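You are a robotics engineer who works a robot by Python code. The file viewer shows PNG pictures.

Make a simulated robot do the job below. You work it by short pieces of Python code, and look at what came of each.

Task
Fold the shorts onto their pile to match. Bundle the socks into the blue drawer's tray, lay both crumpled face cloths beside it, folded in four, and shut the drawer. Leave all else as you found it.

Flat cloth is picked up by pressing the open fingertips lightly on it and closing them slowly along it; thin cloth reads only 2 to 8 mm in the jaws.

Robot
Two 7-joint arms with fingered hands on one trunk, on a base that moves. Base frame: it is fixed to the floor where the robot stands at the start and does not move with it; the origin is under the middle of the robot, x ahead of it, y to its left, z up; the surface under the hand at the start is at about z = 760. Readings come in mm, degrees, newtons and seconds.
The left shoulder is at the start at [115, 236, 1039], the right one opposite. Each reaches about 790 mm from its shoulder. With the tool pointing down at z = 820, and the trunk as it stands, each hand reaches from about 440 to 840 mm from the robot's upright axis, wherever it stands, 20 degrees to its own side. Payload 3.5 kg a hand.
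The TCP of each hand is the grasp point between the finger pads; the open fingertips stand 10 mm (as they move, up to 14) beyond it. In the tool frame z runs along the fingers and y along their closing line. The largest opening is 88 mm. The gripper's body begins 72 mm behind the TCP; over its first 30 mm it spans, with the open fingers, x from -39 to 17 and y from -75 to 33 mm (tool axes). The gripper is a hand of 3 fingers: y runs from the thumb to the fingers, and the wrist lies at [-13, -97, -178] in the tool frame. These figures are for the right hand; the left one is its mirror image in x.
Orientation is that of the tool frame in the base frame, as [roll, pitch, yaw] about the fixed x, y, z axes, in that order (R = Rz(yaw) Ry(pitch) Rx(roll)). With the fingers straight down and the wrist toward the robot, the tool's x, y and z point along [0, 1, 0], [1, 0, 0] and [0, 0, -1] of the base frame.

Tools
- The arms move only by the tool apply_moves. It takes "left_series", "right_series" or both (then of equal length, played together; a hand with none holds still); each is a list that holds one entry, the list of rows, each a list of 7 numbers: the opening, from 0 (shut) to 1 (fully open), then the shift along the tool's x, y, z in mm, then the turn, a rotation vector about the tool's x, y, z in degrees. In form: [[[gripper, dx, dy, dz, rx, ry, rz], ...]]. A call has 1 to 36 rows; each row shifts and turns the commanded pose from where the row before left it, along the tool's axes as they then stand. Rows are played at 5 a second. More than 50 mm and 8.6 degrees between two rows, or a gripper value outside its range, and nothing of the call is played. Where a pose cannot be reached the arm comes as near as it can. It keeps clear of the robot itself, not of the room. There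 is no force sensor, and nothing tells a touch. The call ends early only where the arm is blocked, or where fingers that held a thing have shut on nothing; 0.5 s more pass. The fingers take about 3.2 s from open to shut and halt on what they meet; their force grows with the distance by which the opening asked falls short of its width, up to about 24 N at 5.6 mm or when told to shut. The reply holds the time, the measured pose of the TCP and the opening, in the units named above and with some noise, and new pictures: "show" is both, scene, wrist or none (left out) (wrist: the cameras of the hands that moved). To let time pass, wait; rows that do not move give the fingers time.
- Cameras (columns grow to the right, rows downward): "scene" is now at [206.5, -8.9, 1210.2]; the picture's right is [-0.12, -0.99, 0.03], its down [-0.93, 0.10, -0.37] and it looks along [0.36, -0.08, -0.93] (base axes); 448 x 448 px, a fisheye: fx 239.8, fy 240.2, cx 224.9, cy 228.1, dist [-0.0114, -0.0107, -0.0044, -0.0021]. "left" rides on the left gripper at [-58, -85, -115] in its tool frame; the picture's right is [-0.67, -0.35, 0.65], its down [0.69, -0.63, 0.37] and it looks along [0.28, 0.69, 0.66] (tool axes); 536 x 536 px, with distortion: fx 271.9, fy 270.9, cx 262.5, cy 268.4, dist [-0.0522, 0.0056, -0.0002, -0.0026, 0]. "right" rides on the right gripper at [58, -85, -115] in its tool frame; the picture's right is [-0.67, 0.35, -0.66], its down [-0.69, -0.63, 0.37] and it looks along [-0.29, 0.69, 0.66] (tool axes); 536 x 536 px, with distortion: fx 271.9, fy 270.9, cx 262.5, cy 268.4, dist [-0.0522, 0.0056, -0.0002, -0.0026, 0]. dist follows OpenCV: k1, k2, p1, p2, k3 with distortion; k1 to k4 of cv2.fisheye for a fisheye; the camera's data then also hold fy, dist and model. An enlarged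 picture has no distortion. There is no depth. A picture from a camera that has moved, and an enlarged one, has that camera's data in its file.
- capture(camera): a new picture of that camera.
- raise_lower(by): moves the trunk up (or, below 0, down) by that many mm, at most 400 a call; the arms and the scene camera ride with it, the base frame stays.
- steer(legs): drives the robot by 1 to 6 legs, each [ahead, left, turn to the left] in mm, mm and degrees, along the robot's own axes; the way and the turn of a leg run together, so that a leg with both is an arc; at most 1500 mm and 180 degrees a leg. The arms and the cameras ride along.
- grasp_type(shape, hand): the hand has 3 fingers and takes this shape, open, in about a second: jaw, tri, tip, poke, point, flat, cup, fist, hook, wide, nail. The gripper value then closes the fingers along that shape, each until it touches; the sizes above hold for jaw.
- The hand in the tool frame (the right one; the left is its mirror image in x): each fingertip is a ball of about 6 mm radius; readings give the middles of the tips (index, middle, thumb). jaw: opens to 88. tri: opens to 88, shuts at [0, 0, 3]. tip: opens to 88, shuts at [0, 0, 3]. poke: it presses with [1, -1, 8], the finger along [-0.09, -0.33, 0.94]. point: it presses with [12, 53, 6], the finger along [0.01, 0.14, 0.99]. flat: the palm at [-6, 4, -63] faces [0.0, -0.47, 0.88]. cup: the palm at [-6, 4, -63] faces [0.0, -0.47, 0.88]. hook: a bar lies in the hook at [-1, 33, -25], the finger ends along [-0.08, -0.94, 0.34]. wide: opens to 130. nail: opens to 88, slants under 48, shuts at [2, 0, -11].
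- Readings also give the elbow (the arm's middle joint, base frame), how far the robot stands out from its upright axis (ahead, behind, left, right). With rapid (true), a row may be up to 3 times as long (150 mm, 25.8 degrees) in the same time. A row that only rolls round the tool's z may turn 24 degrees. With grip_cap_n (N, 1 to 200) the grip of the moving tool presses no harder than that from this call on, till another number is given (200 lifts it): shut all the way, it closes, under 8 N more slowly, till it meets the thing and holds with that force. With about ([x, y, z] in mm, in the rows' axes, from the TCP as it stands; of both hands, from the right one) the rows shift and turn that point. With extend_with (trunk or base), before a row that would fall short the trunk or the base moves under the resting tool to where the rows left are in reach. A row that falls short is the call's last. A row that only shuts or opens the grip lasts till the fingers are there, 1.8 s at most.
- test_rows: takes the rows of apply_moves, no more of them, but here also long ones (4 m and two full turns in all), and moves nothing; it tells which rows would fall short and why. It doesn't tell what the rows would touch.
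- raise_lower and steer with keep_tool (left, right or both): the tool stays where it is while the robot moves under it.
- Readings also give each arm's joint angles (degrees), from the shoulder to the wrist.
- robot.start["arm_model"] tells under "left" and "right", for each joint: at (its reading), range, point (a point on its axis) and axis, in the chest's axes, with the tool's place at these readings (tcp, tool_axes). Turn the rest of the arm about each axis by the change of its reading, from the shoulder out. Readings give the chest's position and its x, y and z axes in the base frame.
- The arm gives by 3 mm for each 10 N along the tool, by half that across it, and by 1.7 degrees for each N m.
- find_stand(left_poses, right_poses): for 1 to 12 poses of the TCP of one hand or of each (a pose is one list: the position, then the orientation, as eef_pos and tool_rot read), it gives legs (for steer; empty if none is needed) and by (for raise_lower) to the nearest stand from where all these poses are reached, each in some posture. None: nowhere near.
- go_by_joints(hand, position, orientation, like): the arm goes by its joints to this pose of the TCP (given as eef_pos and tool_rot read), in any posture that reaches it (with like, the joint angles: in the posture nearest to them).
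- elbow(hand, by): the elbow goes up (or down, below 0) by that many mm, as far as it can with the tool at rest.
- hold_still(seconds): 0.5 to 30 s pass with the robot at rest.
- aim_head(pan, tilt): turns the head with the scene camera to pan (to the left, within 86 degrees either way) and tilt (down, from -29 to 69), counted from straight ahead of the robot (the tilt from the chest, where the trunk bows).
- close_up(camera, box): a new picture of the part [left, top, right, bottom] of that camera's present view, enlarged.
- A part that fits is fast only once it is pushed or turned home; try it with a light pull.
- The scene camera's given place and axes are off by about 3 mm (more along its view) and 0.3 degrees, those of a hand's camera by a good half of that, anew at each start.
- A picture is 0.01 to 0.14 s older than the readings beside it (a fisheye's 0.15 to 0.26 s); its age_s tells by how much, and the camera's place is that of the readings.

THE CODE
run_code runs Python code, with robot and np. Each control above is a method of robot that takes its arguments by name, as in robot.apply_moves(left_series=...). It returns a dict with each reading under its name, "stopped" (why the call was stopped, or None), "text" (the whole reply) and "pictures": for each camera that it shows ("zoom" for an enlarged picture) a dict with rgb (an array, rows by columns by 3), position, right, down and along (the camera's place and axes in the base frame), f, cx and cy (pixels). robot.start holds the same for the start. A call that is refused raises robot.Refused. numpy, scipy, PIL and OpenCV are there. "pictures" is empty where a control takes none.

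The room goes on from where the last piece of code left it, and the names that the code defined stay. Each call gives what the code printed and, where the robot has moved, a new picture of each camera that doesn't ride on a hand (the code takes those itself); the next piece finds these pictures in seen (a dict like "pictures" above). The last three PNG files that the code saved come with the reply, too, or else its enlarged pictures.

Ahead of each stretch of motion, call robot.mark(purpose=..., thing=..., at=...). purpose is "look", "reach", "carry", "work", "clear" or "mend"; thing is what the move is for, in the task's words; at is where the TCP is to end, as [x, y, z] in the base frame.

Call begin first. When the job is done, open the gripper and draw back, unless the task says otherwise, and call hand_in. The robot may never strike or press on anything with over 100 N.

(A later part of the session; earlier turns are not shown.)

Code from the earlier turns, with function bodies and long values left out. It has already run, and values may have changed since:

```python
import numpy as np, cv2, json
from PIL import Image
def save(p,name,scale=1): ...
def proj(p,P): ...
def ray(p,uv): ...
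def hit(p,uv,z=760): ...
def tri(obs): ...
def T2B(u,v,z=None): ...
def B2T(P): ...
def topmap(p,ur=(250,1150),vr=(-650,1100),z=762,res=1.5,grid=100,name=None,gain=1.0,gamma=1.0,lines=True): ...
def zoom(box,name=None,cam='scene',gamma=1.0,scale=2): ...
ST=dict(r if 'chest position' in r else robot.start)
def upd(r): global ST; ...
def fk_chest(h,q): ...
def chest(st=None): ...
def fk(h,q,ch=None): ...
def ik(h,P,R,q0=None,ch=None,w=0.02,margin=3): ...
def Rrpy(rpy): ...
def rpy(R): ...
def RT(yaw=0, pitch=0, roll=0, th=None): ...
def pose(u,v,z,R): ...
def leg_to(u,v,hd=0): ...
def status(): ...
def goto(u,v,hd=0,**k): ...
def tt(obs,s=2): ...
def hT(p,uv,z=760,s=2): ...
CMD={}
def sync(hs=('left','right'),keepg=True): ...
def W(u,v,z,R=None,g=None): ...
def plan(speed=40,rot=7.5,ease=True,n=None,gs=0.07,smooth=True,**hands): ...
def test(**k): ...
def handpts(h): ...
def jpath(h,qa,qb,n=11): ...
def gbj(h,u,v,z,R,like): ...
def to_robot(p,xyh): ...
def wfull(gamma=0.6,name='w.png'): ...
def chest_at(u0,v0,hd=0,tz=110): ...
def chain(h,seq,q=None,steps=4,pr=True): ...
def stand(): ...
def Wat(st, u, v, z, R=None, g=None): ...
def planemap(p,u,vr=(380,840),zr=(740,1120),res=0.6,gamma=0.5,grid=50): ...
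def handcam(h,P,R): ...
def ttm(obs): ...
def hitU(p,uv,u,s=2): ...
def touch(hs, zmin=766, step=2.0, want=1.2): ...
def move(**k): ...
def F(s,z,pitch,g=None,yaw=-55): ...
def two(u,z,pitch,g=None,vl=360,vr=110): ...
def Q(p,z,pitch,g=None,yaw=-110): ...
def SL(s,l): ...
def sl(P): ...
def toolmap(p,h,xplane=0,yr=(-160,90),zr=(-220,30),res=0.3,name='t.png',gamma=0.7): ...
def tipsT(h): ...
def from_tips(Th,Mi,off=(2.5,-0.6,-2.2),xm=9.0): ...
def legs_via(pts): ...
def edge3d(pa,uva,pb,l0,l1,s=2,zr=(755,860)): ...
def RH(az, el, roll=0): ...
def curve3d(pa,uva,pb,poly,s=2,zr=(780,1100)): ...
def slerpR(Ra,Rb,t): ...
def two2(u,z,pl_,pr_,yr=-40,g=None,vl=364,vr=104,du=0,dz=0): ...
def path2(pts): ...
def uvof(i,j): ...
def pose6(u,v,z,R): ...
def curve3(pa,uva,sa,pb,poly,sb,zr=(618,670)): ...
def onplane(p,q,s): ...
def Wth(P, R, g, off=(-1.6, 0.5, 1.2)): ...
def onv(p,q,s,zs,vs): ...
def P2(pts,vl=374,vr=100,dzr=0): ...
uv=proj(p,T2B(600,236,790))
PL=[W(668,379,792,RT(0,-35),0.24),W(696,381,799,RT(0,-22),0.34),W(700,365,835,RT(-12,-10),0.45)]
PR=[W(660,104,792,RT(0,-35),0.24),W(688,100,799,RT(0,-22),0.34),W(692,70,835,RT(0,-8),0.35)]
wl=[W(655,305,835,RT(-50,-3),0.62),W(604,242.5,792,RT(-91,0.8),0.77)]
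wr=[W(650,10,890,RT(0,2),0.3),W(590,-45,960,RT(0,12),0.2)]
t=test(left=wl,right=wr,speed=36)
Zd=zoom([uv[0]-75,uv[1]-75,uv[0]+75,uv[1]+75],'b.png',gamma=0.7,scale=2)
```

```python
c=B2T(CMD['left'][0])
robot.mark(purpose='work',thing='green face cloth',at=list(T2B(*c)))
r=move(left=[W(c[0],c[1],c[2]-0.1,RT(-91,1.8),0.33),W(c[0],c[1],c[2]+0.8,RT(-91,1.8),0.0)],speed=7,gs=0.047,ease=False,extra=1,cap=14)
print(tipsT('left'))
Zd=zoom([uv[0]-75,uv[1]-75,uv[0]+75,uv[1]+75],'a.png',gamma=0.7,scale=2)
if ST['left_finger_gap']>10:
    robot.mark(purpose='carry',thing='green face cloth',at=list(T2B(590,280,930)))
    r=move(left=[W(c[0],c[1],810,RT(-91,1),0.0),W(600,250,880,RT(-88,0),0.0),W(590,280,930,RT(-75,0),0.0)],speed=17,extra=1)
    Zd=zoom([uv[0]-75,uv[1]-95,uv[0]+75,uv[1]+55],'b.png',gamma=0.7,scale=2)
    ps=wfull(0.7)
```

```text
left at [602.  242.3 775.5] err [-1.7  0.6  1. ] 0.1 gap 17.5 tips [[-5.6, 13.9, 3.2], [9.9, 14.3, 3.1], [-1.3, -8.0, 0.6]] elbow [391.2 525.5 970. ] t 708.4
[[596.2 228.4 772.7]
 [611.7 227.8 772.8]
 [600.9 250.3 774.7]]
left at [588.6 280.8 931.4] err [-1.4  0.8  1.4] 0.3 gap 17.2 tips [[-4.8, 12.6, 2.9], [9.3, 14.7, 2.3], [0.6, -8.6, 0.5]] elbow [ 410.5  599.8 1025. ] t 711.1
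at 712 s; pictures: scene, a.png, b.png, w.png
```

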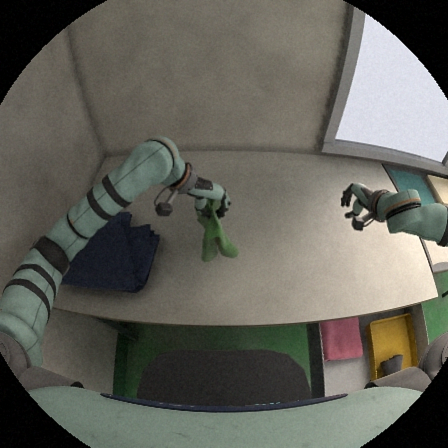

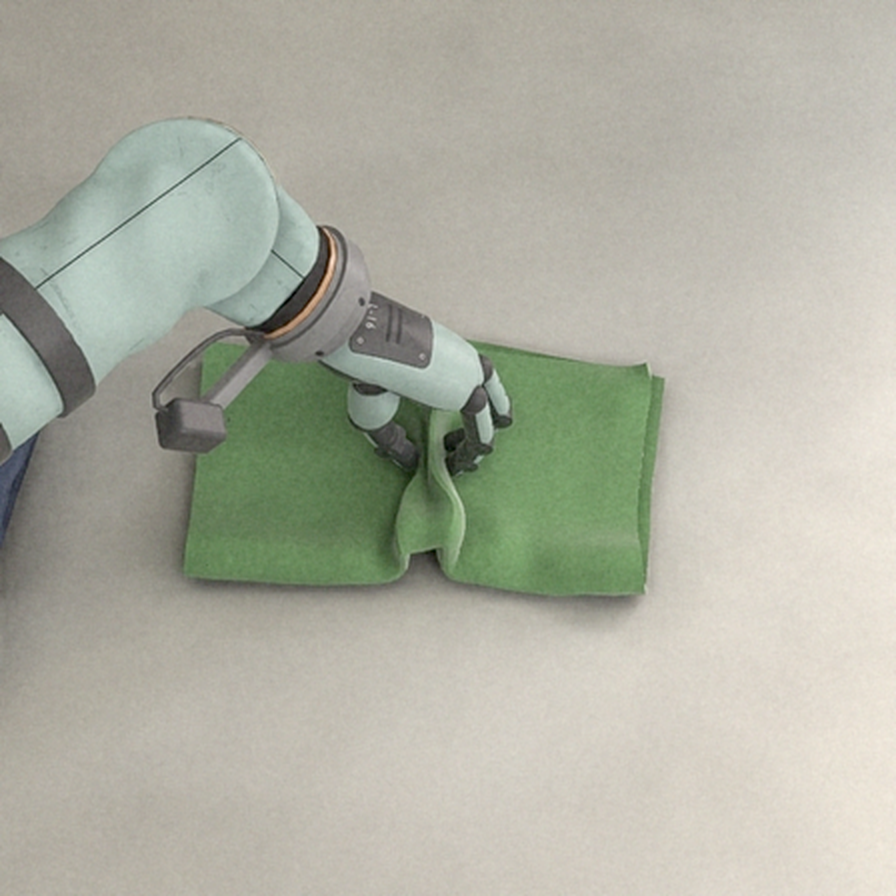

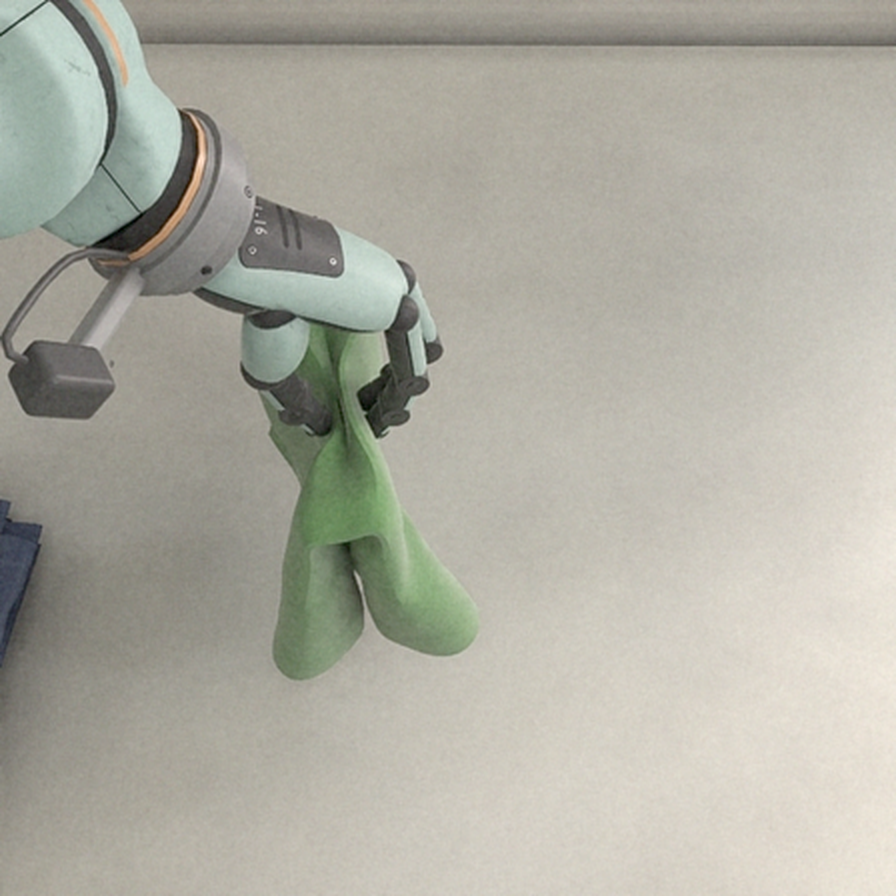

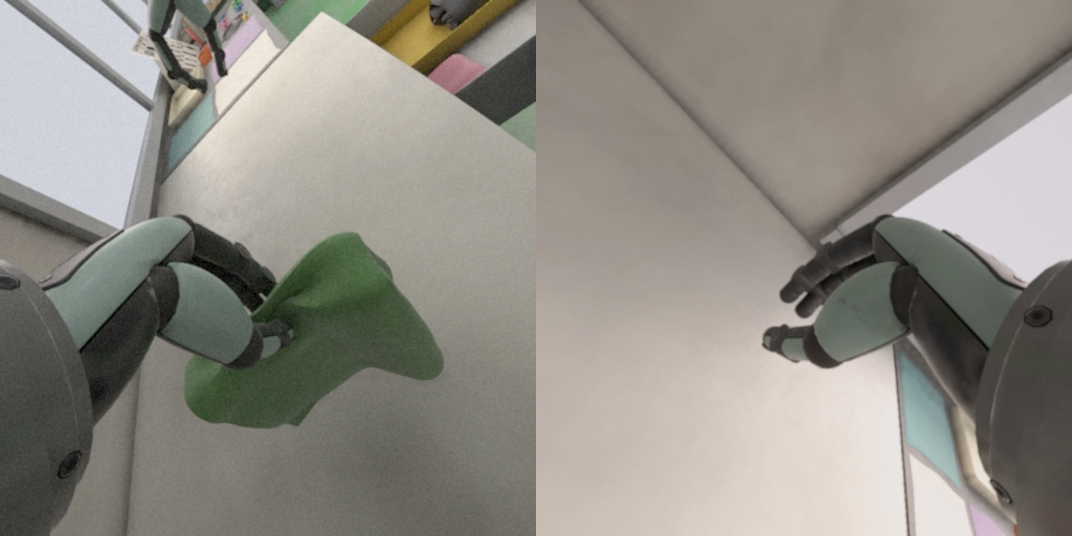

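```python
Zl=zoom([170,200,460,490],'a.png',cam='left',gamma=0.55,scale=1.6)
for S in [(-285,-110,0,125),(-285,-100,-6,125)]:
    print(S)
    h=np.radians(S[2]); rel=lambda a,l:(round(S[0]+a*np.cos(h)-l*np.sin(h)),round(S[1]+a*np.sin(h)+l*np.cos(h)))
    chain('left',[(*rel(481,26),931,RT(-75+S[2],0),S),(160,-170,800,RT(-90,15),S),(158,-228,765,RT(-90,22),S),(157,-165,733,RT(-90,24),S),(157,-124,677,RT(-90,18),S),(157,-82,718,RT(-90,0),S)],steps=6)
    chain('right',[(*rel(480,-300),960,RT(S[2],12),S),(60,-380,860,RT(0,10),S),(35,-360,700,RT(0,20),S),(200,-340,700,RT(0,32),S),(372,-330,700,RT(0,42),S)],steps=6)
```

```text
(-285, -110, 0, 125)
l (196, -84, 931) (-285, -110, 0, 125) e 0 [ 55.  33. -40.  98.  96. -88.   9.] elb [  15.  231. 1027.] wr [ 183.   13. 1109.]
l (160, -170, 800) (-285, -110, 0, 125) e 0 [ 41.  15. -40.  79.  93. -70. -34.] elb [-39. 164. 942.] wr [173. -30. 947.]
l (158, -228, 765) (-285, -110, 0, 125) e 0 [ 41.   4. -37.  64.  94. -62. -51.] elb [-49. 110. 933.] wr [171. -71. 893.]
l (157, -165, 733) (-285, -110, 0, 125) e 0 [ 35.  10. -33.  64. 102. -66. -61.] elb [-68. 144. 919.] wr [170.  -4. 856.]
l (157, -124, 677) (-285, -110, 0, 125) e 0 [ 35.  10. -33.  55. 101. -67. -68.] elb [-69. 146. 919.] wr [170.  23. 816.]
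l (157, -82, 718) (-285, -110, 0, 125) e 0 [ 38.  20. -42.  75.  87. -74. -36.] elb [-53. 192. 937.] wr [170.  15. 896.]
r (195, -410, 960) (-285, -110, 0, 125) e 0 [ 61.  90. -69. 129.  49. -61.  97.] elb [-115. -629. 1204.] wr [  63. -423. 1114.]
r (60, -380, 860) (-285, -110, 0, 125) e 9 [-13.  19.   0. 141.  38. -88.  38.] elb [-316. -448.  894.] wr [ -59. -397. 1013.]
r (35, -360, 700) (-285, -110, 0, 125) e 0 [-27.  12. -10. 114.   1. -28.  23.] elb [-392. -400.  911.] wr [-117. -373.  834.]
r (200, -340, 700) (-285, -110, 0, 125) e 0 [ -2.   4.  -4.  89.  -8. -15.  20.] elb [-255. -369.  869.] wr [  24. -353.  799.]
r (372, -330, 700) (-285, -110, 0, 125) e 0 [ 37.   0.  18.  34. -19.  19.   2.] elb [ -59. -338.  925.] wr [ 181. -343.  767.]
(-285, -100, -6, 125)
l (196, -124, 931) (-285, -100, -6, 125) e 0 [ 55.  33. -40.  98.  96. -88.   9.] elb [  49.  208. 1027.] wr [ 193.  -26. 1109.]
l (160, -170, 800) (-285, -100, -6, 125) e 0 [ 37.  20. -38.  85.  90. -68. -30.] elb [-24. 179. 937.] wr [173. -30. 947.]
l (158, -228, 765) (-285, -100, -6, 125) e 0 [ 37.  10. -36.  71.  91. -60. -46.] elb [-36. 126. 924.] wr [171. -71. 893.]
l (157, -165, 733) (-285, -100, -6, 125) e 0 [ 30.  14. -32.  71. 100. -63. -58.] elb [-58. 162. 912.] wr [170.  -4. 856.]
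l (157, -124, 677) (-285, -100, -6, 125) e 0 [ 30.  15. -32.  63. 100. -63. -65.] elb [-61. 166. 910.] wr [170.  23. 816.]
l (157, -82, 718) (-285, -100, -6, 125) e 0 [ 33.  25. -40.  82.  85. -73. -31.] elb [-39. 208. 933.] wr [170.  15. 896.]
r (161, -449, 960) (-285, -100, -6, 125) e 0 [ 61.  90. -69. 129.  49. -61.  97.] elb [-171. -634. 1204.] wr [  29. -448. 1114.]
r (60, -380, 860) (-285, -100, -6, 125) e 0 [ 32.  79. -62. 141.  26. -74. 106.] elb [-195. -633. 1109.] wr [ -66. -393. 1018.]
r (35, -360, 700) (-285, -100, -6, 125) e 0 [ 15.  57. -72. 114. -23. -64. 120.] elb [-233. -584.  990.] wr [-117. -373.  834.]
r (200, -340, 700) (-285, -100, -6, 125) e 0 [ 31.  42. -69.  86. -31. -54. 125.] elb [-144. -524.  958.] wr [  24. -353.  799.]
r (372, -330, 700) (-285, -100, -6, 125) e 7 [ 50.  10. -57.  18. -89. -33. 169.] elb [ -37. -359.  965.] wr [ 178. -341.  774.]
at 714 s; pictures: a.png
```

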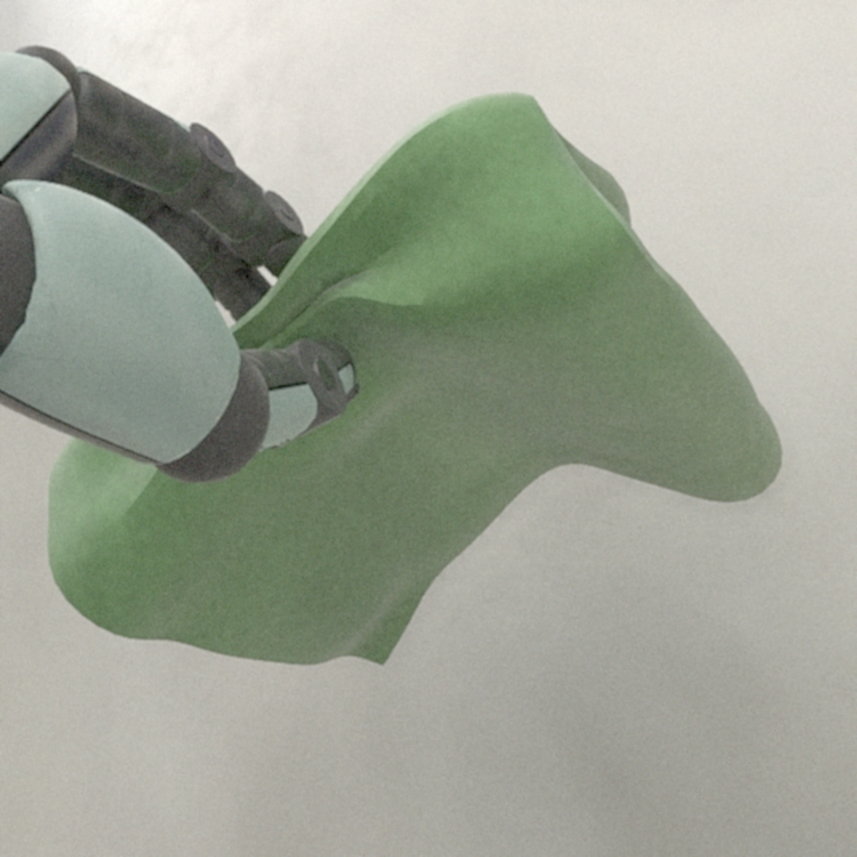

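```python
robot.mark(purpose='carry',thing='green face cloth',at=list(T2B(196,-90,931)))
gr=CMD['right'][2]
legs=legs_via([(-135,270,0),(-268,150,0),(-285,-115,0)]); print(legs)
r=upd(robot.steer(legs=legs)); print(r['stopped']); sync(('left','right')); CMD['left'][2],CMD['right'][2]=0.0,gr
status()
ps=wfull(0.7)
p=robot.capture(camera='scene')['pictures']['scene']
uv=proj(p,T2B(200,-150,660)); print(uv)
Zs=zoom([uv[0]-70,uv[1]-80,uv[0]+70,uv[1]+60],'b.png',gamma=0.8,scale=2)
im=topmap(ps['left'],(30,400),(-300,0),z=626,res=0.45,grid=50,name='c.png',gamma=0.7)
```

```text
[[-242.47444966238794, 15.025202891878077, -0.09999999999999787], [-132.99999999999997, -119.99999999999997, 0.0], [-17.0, -264.99999999999994, 0.0]]
None
t 718.7 stop None base uv [-280.5 -117.6] hd 0.1 chest z 1171.9 [-248.0, 206.0]
  left [197.9 -92.4 930.9] [-179.9, -0.1, 38.0] gap 17.2 q [55.6, 33.6, -39.7, 100.2, 95.5, -88.7, 10.9]
  right [ 198.2 -418.4  960.5] [168.1, -0.1, 112.8] gap 15.5 q [61.2, 91.3, -68.7, 131.1, 49.4, -61.9, 98.1]
[234.4 266.2]
at 720 s; pictures: scene, w.png, b.png, c.png
```

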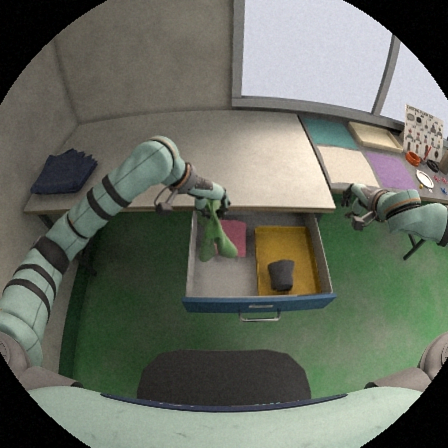

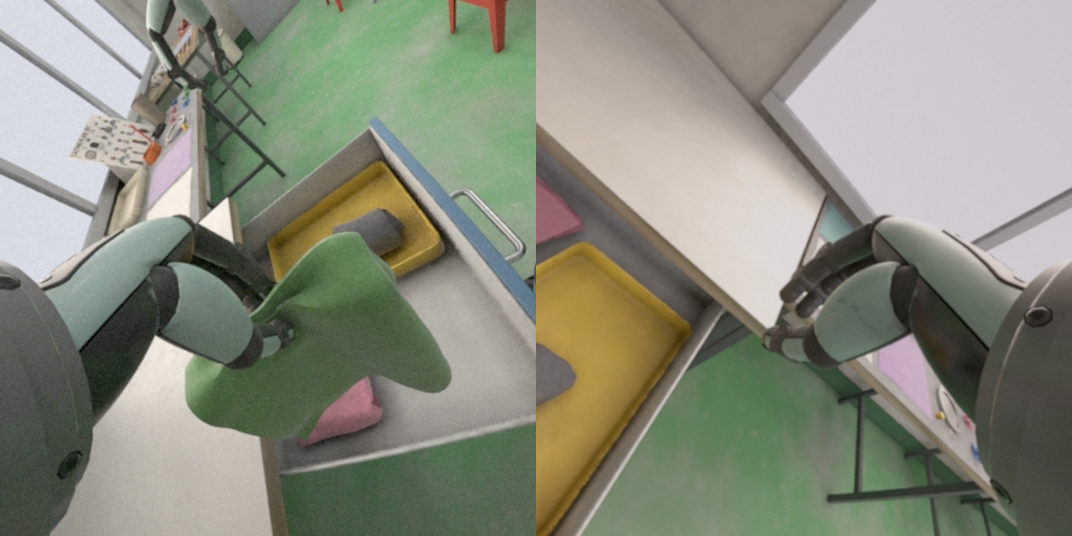

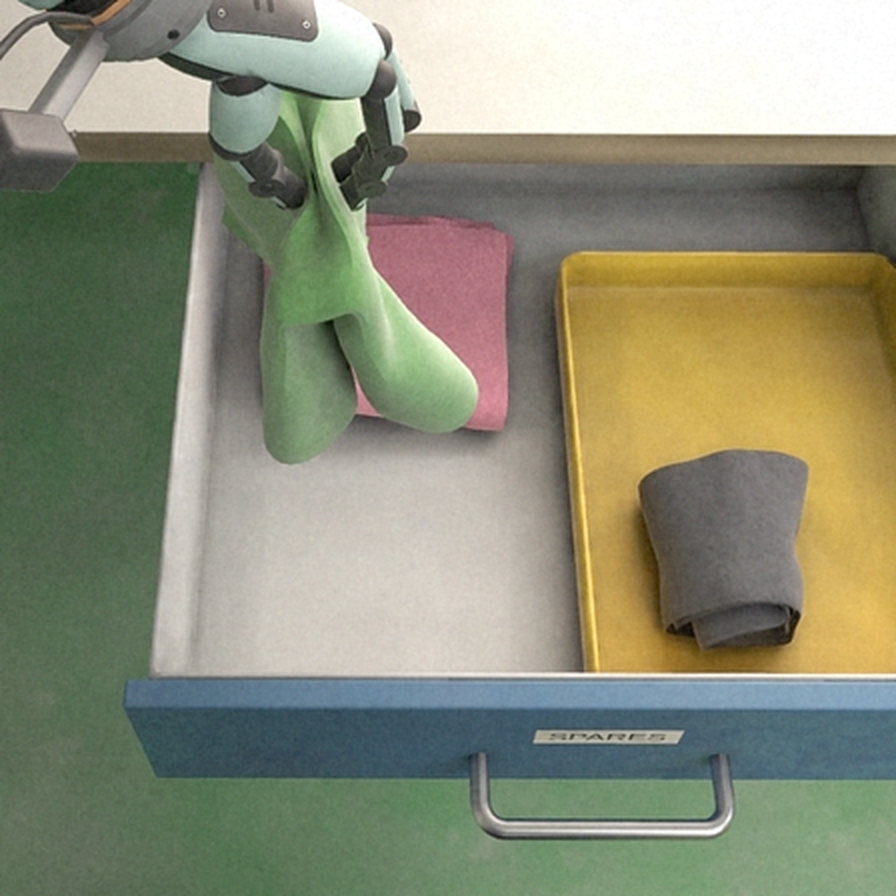

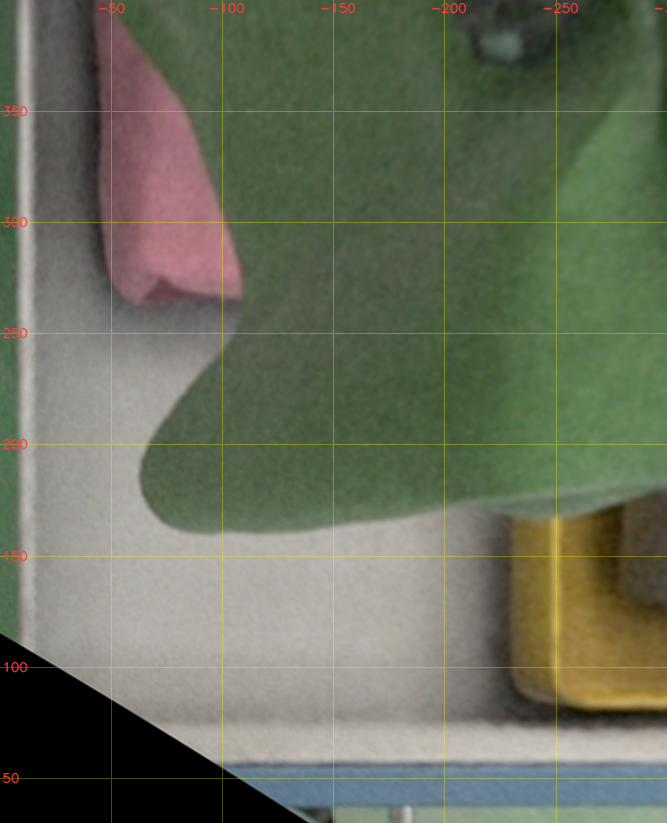

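```python
wl=[W(168,-140,860,RT(-86,8),0),W(159,-166,800,RT(-90,16),0),W(158,-172,772,RT(-90,20),0)]
t=test(left=wl,speed=20,rot=5)
robot.mark(purpose='carry',thing='green face cloth',at=list(T2B(157,-120,677)))
if 'every row' in t['text']: r=move(left=wl,speed=20,rot=5)
Zs=zoom([uv[0]-45,uv[1]-45,uv[0]+45,uv[1]+45],'b.png',gamma=0.8,scale=2)
Zl=zoom([170,190,516,536],'a.png',cam='left',gamma=0.6,scale=1.6)
im=topmap(Zl,(50,300),(-270,-80),z=630,res=0.3,grid=25,name='c.png',gamma=0.6)
```

```text
12 rows: every row is in reach
left fingertips at the last pose, as now bent (base frame): [[213.0, -112.0, 774.0], [227.0, -108.0, 774.0], [211.0, -91.0, 768.0]]
left at [ 158.3 -171.5  771.6] err [ 0.3  0.5 -0.4] 0.3 gap 17.8 tips [[-4.9, 13.9, 3.3], [9.3, 14.7, 2.3], [-0.9, -6.2, 0.8]] elbow [-56.3 160.3 922. ] t 725.6
at 726 s; pictures: scene, b.png, a.png, c.png
```

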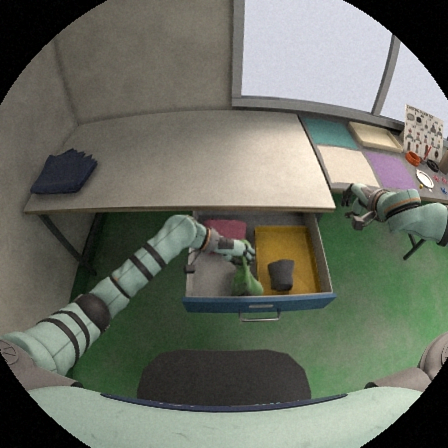

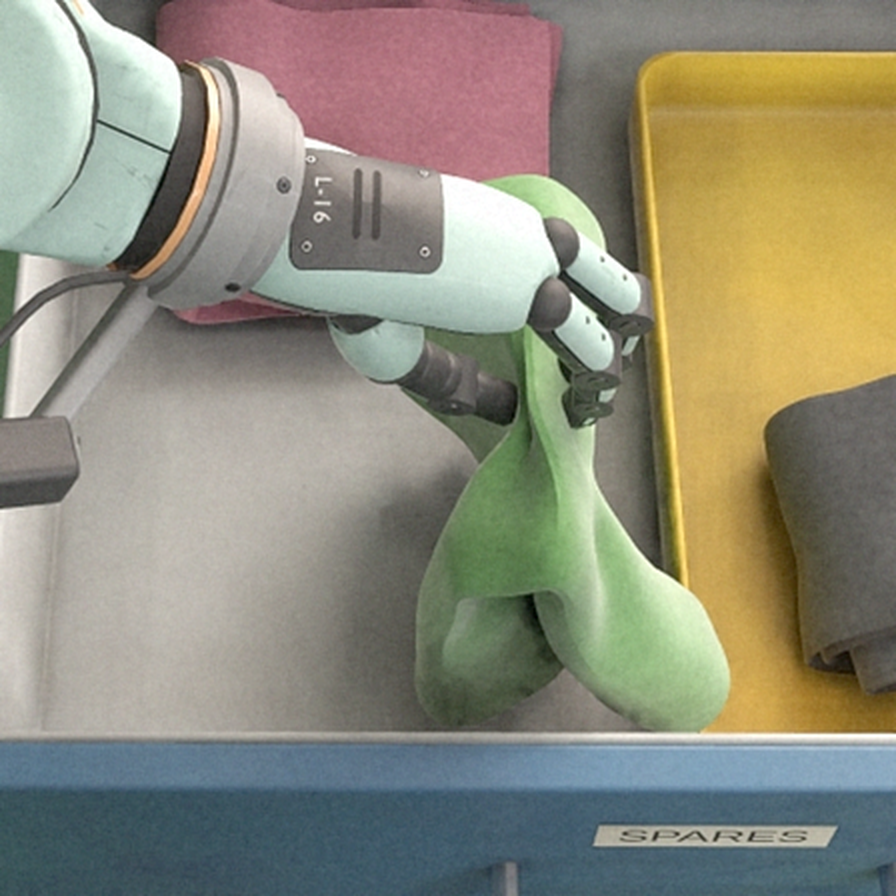

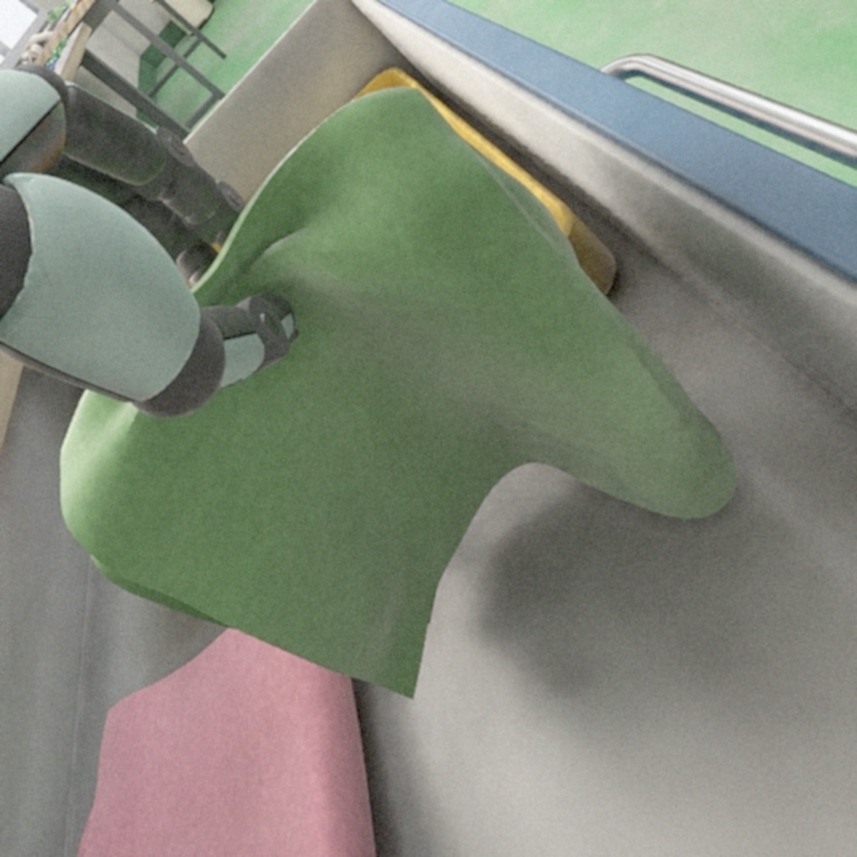

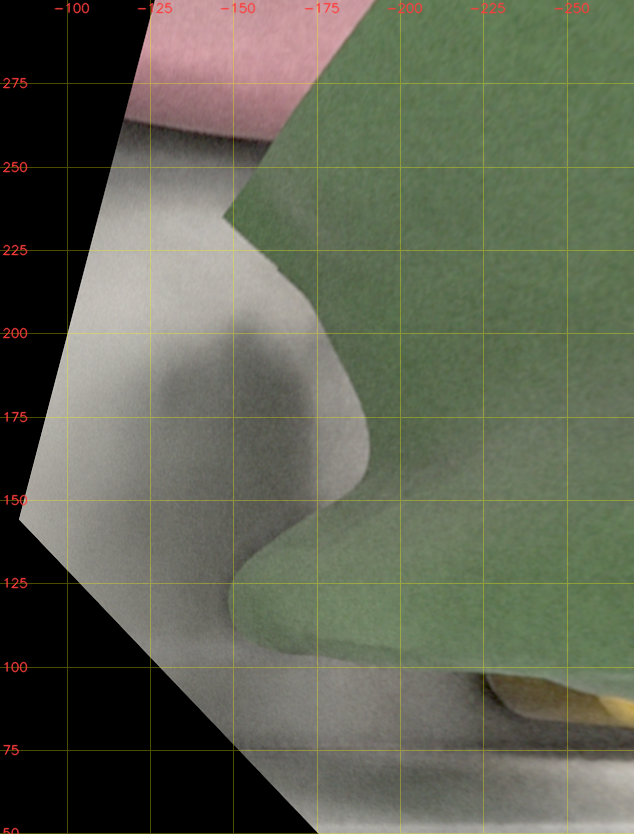

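```python
wl=[W(158,-205,769,RT(-90,22),0),W(158,-231,765,RT(-90,22),0),W(158,-231,749,RT(-90,22),0)]
r=move(left=wl,speed=10,rot=5)
Zs=zoom([uv[0]-35,uv[1]-45,uv[0]+55,uv[1]+45],'b.png',gamma=0.8,scale=2)
Zl=zoom([170,190,516,536],'a.png',cam='left',gamma=0.6,scale=1.6)
im=topmap(Zl,(50,300),(-290,-120),z=625,res=0.3,grid=25,name='c.png',gamma=0.6)
```

```text
left at [ 158.4 -230.8  749.2] err [0.4 0.2 0.2] 0.3 gap 17.8 tips [[-4.9, 13.9, 3.3], [9.3, 14.7, 2.3], [-0.9, -6.2, 0.8]] elbow [-44.6 113.2 927. ] t 728.8
at 729 s; pictures: scene, b.png, a.png, c.png
```

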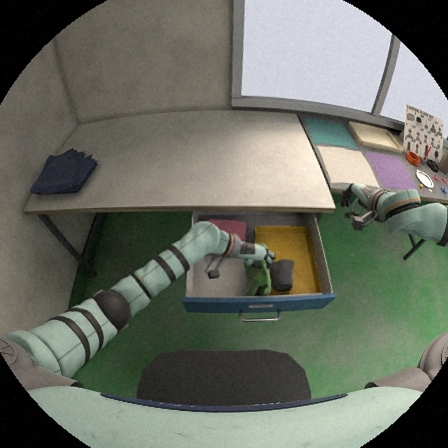

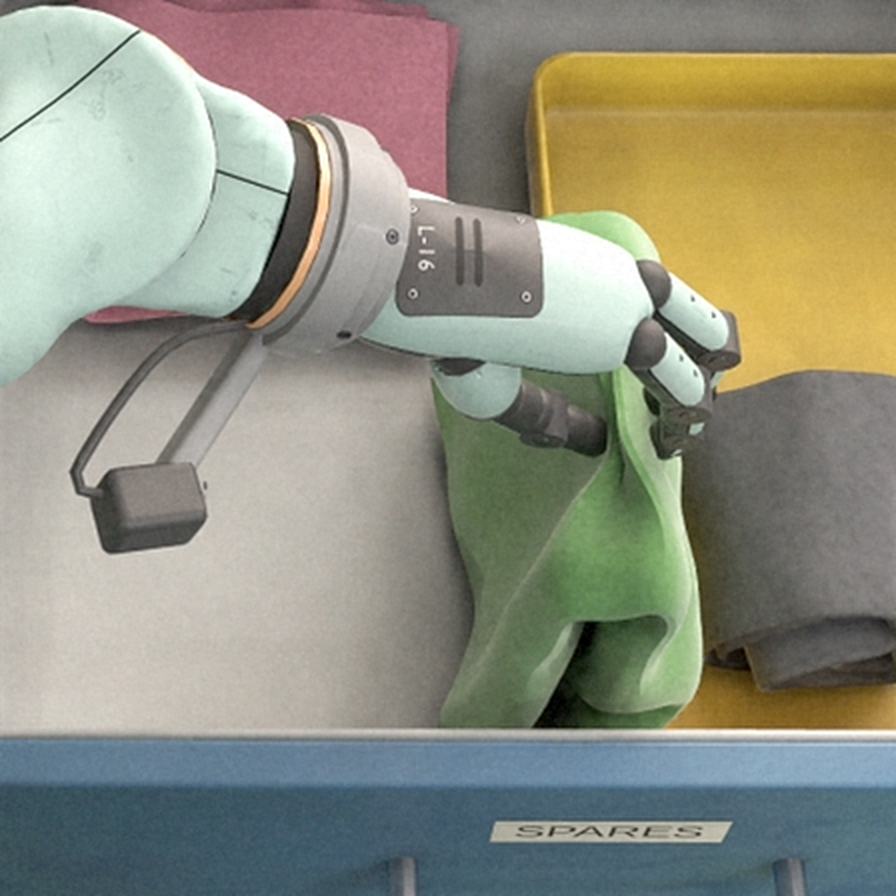

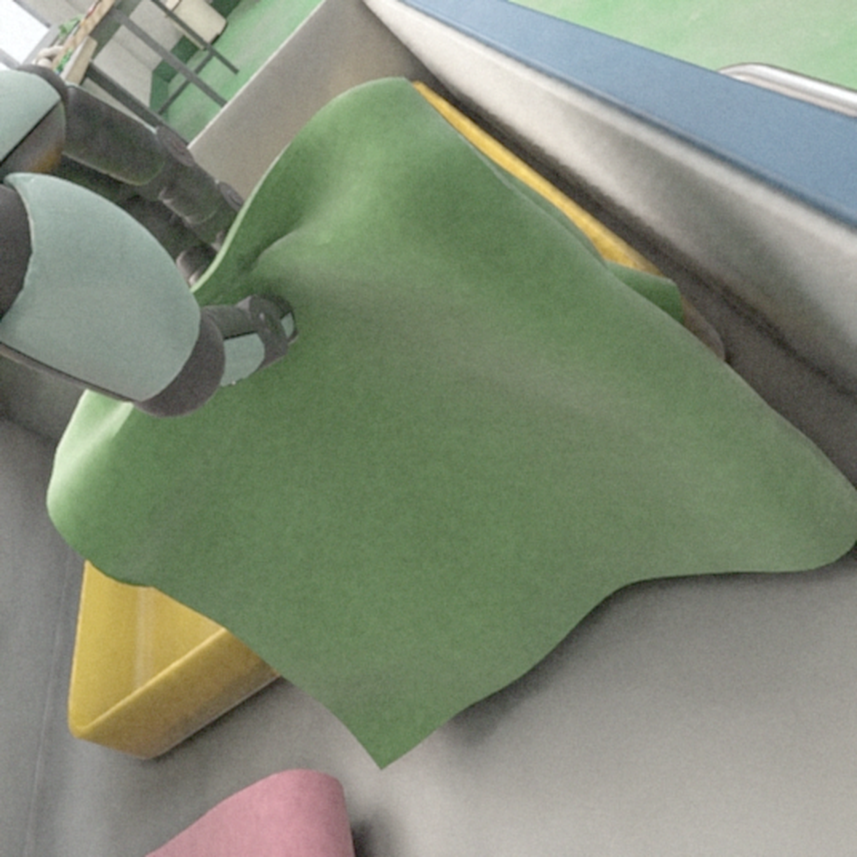

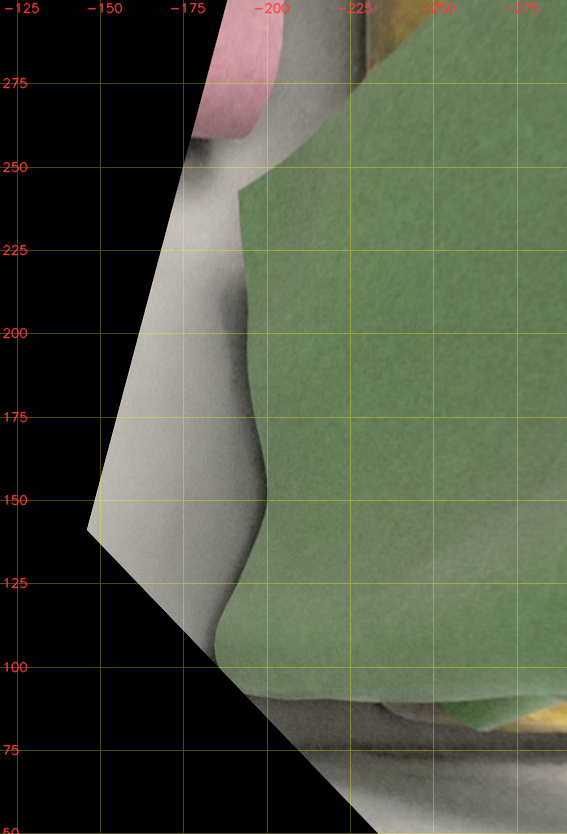

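```python
wl=[W(158,-195,748,RT(-90,24),0),W(158,-165,737,RT(-90,25),0),W(158,-136,714,RT(-90,22),0)]
r=move(left=wl,speed=11,rot=5)
Zs=zoom([uv[0]-35,uv[1]-45,uv[0]+55,uv[1]+45],'b.png',gamma=0.8,scale=2)
Zl=zoom([170,190,516,536],'a.png',cam='left',gamma=0.6,scale=1.6)
im=topmap(Zs,(100,300),(-260,-60),z=631,res=0.24,grid=25,name='c.png',gamma=0.9)
```

```text
left at [ 158.1 -136.2  714.3] err [ 0.1 -0.2  0.3] 0.2 gap 17.5 tips [[-4.9, 13.9, 3.3], [9.3, 14.7, 2.3], [-0.9, -6.2, 0.8]] elbow [-68.8 166.7 916. ] t 731.7
at 732 s; pictures: scene, b.png, a.png, c.png
```

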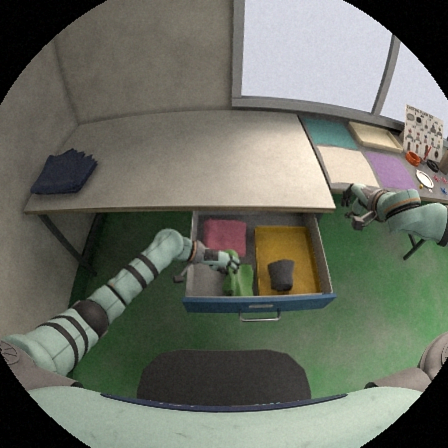

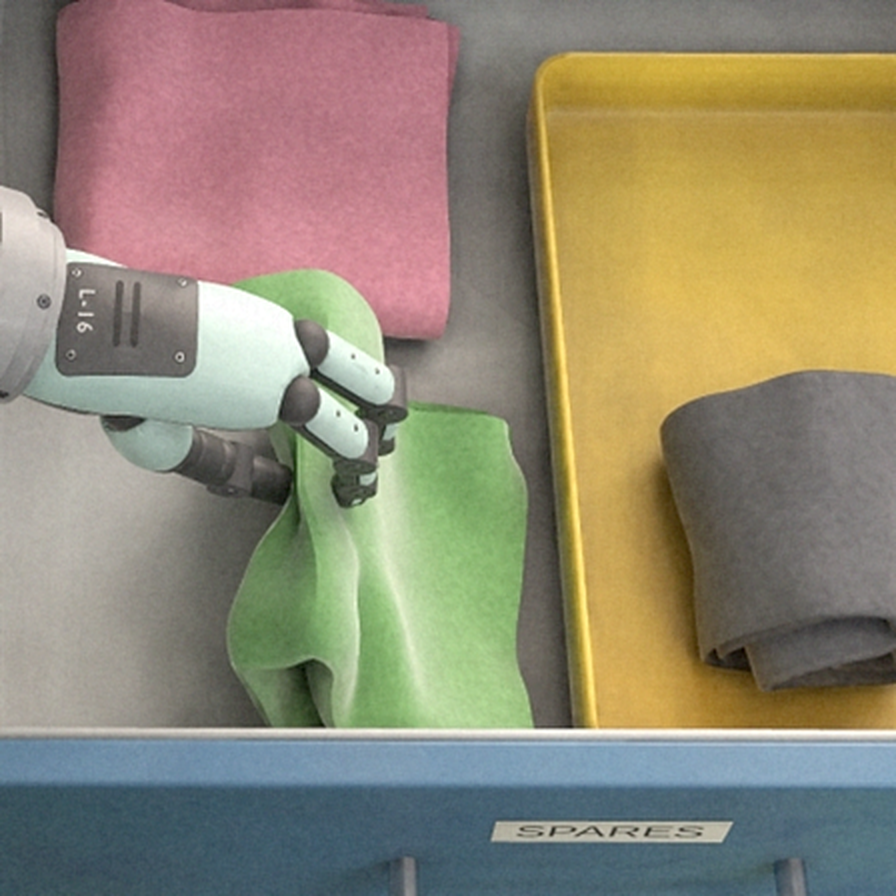

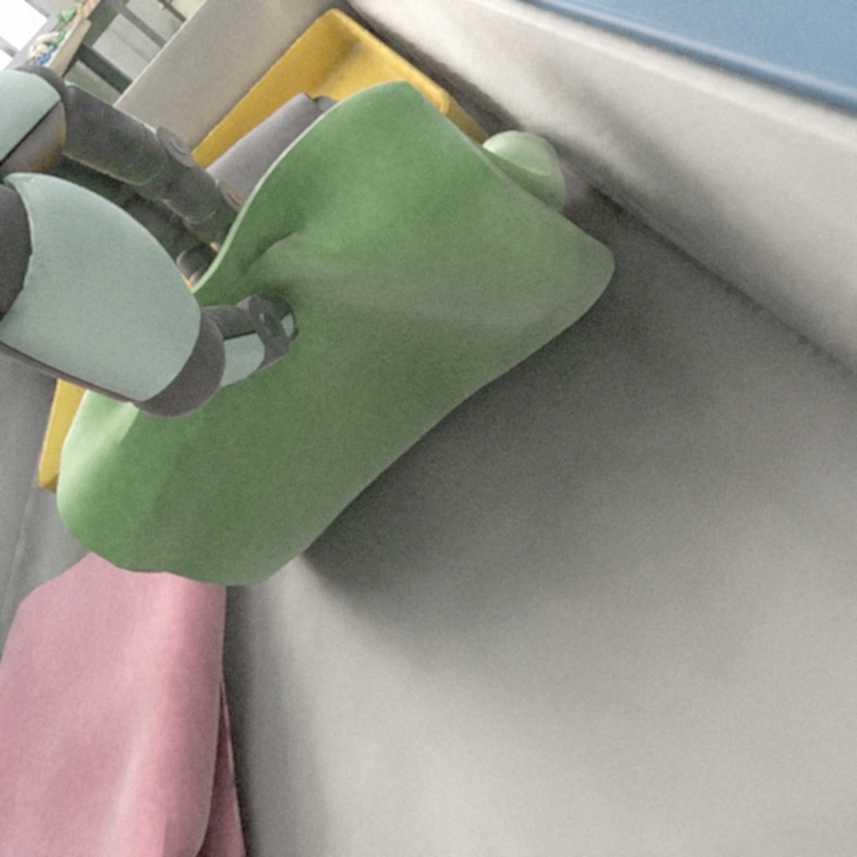

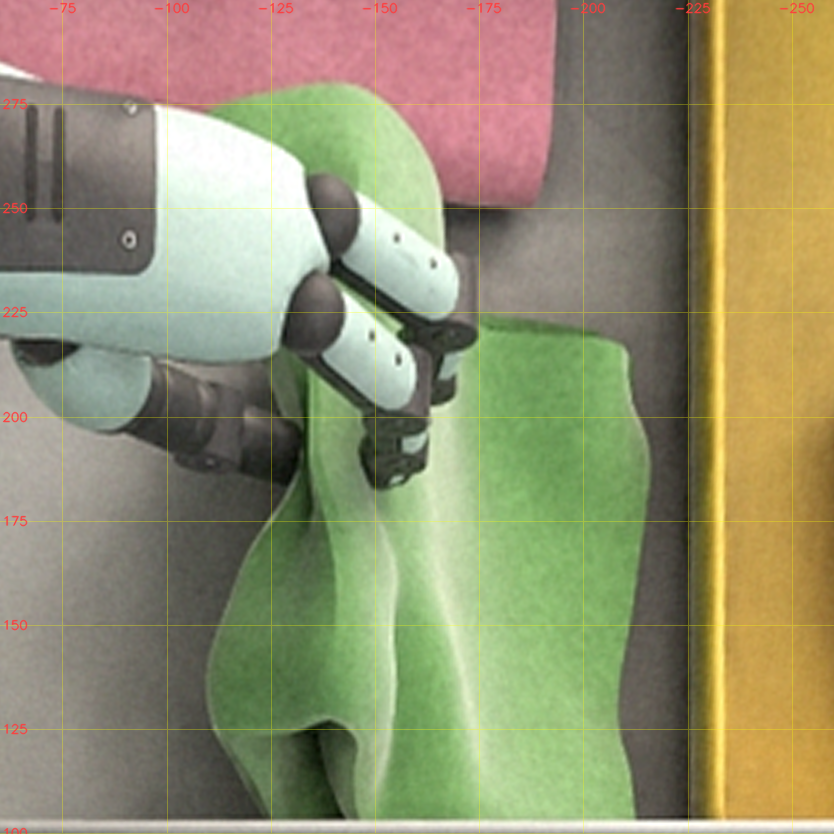

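```python
uu=proj(p,T2B(205,-185,635))
Zc=zoom([uu[0]-37,uu[1]-37,uu[0]+37,uu[1]+37],None)
im=np.asarray(Zc['rgb']).astype(float)[130:330,130:330]
im=(np.clip(im/255.*1.0,0,1)**1.0*255).astype(np.uint8); Image.fromarray(im).resize((900,900),Image.LANCZOS).save('b.png')
Zl=zoom([180,330,350,500],'a.png',cam='left',gamma=0.55,scale=1.6)
for q in [(610,265),(470,397),(305,555),(250,585)]: pass
pr=robot.capture(camera='right')['pictures']['right']; print(proj(pr,T2B(200,-200,635)))
```

```text
[-115.3  304.3]
at 732 s; pictures: b.png, a.png
```

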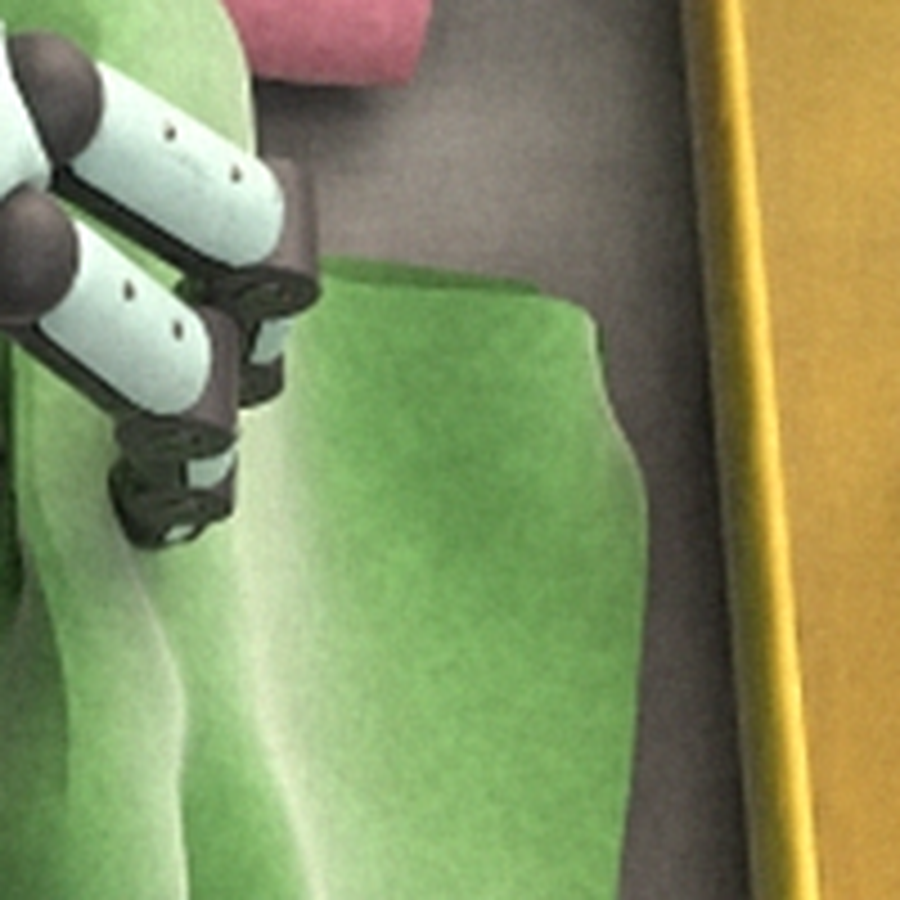

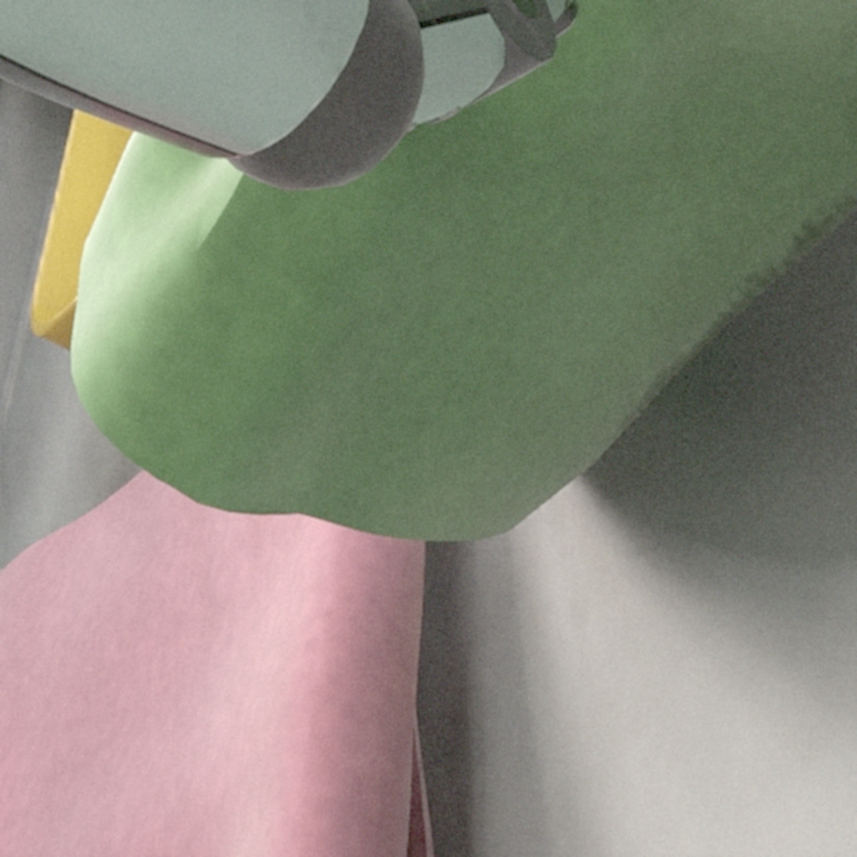

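```python
wl=[W(158,-126,692,RT(-90,20),0),W(158,-119,678,RT(-90,17),0)]
r=move(left=wl,speed=9,rot=5)
if not r['stopped']:
    robot.mark(purpose='clear',thing='green face cloth',at=list(T2B(157,-85,780)))
    wl=[W(158,-115,681,RT(-90,14),0.36),W(158,-96,696,RT(-90,6),0.52),W(158,-80,720,RT(-90,-1),0.55),W(158,-85,780,RT(-90,0),0.55)]
    r=move(left=wl,speed=14,rot=5,gs=0.07,extra=1)
ps=wfull(0.7)
Zs=zoom([uv[0]-48,uv[1]-48,uv[0]+42,uv[1]+42],'b.png',gamma=0.85,scale=2)
Zl=zoom([230,190,490,450],'a.png',cam='left',gamma=0.7,scale=1.6)
```

```text
left at [ 157.9 -118.6  678. ] err [-0.1  0.4  0. ] 0.1 gap 17.2 tips [[-4.9, 13.9, 3.3], [9.3, 13.8, 2.1], [-1.0, -8.0, 0.3]] elbow [-66.7 161.3 916. ] t 733.9
left at [158.  -85.3 780.2] err [-0.  -0.3  0.2] 0.4 gap 47.9 tips [[-5.5, 30.2, 2.8], [9.0, 29.6, 3.5], [-0.2, -30.8, 2.9]] elbow [-29.4 221.7 963. ] t 737.9
at 738 s; pictures: scene, w.png, b.png, a.png
```

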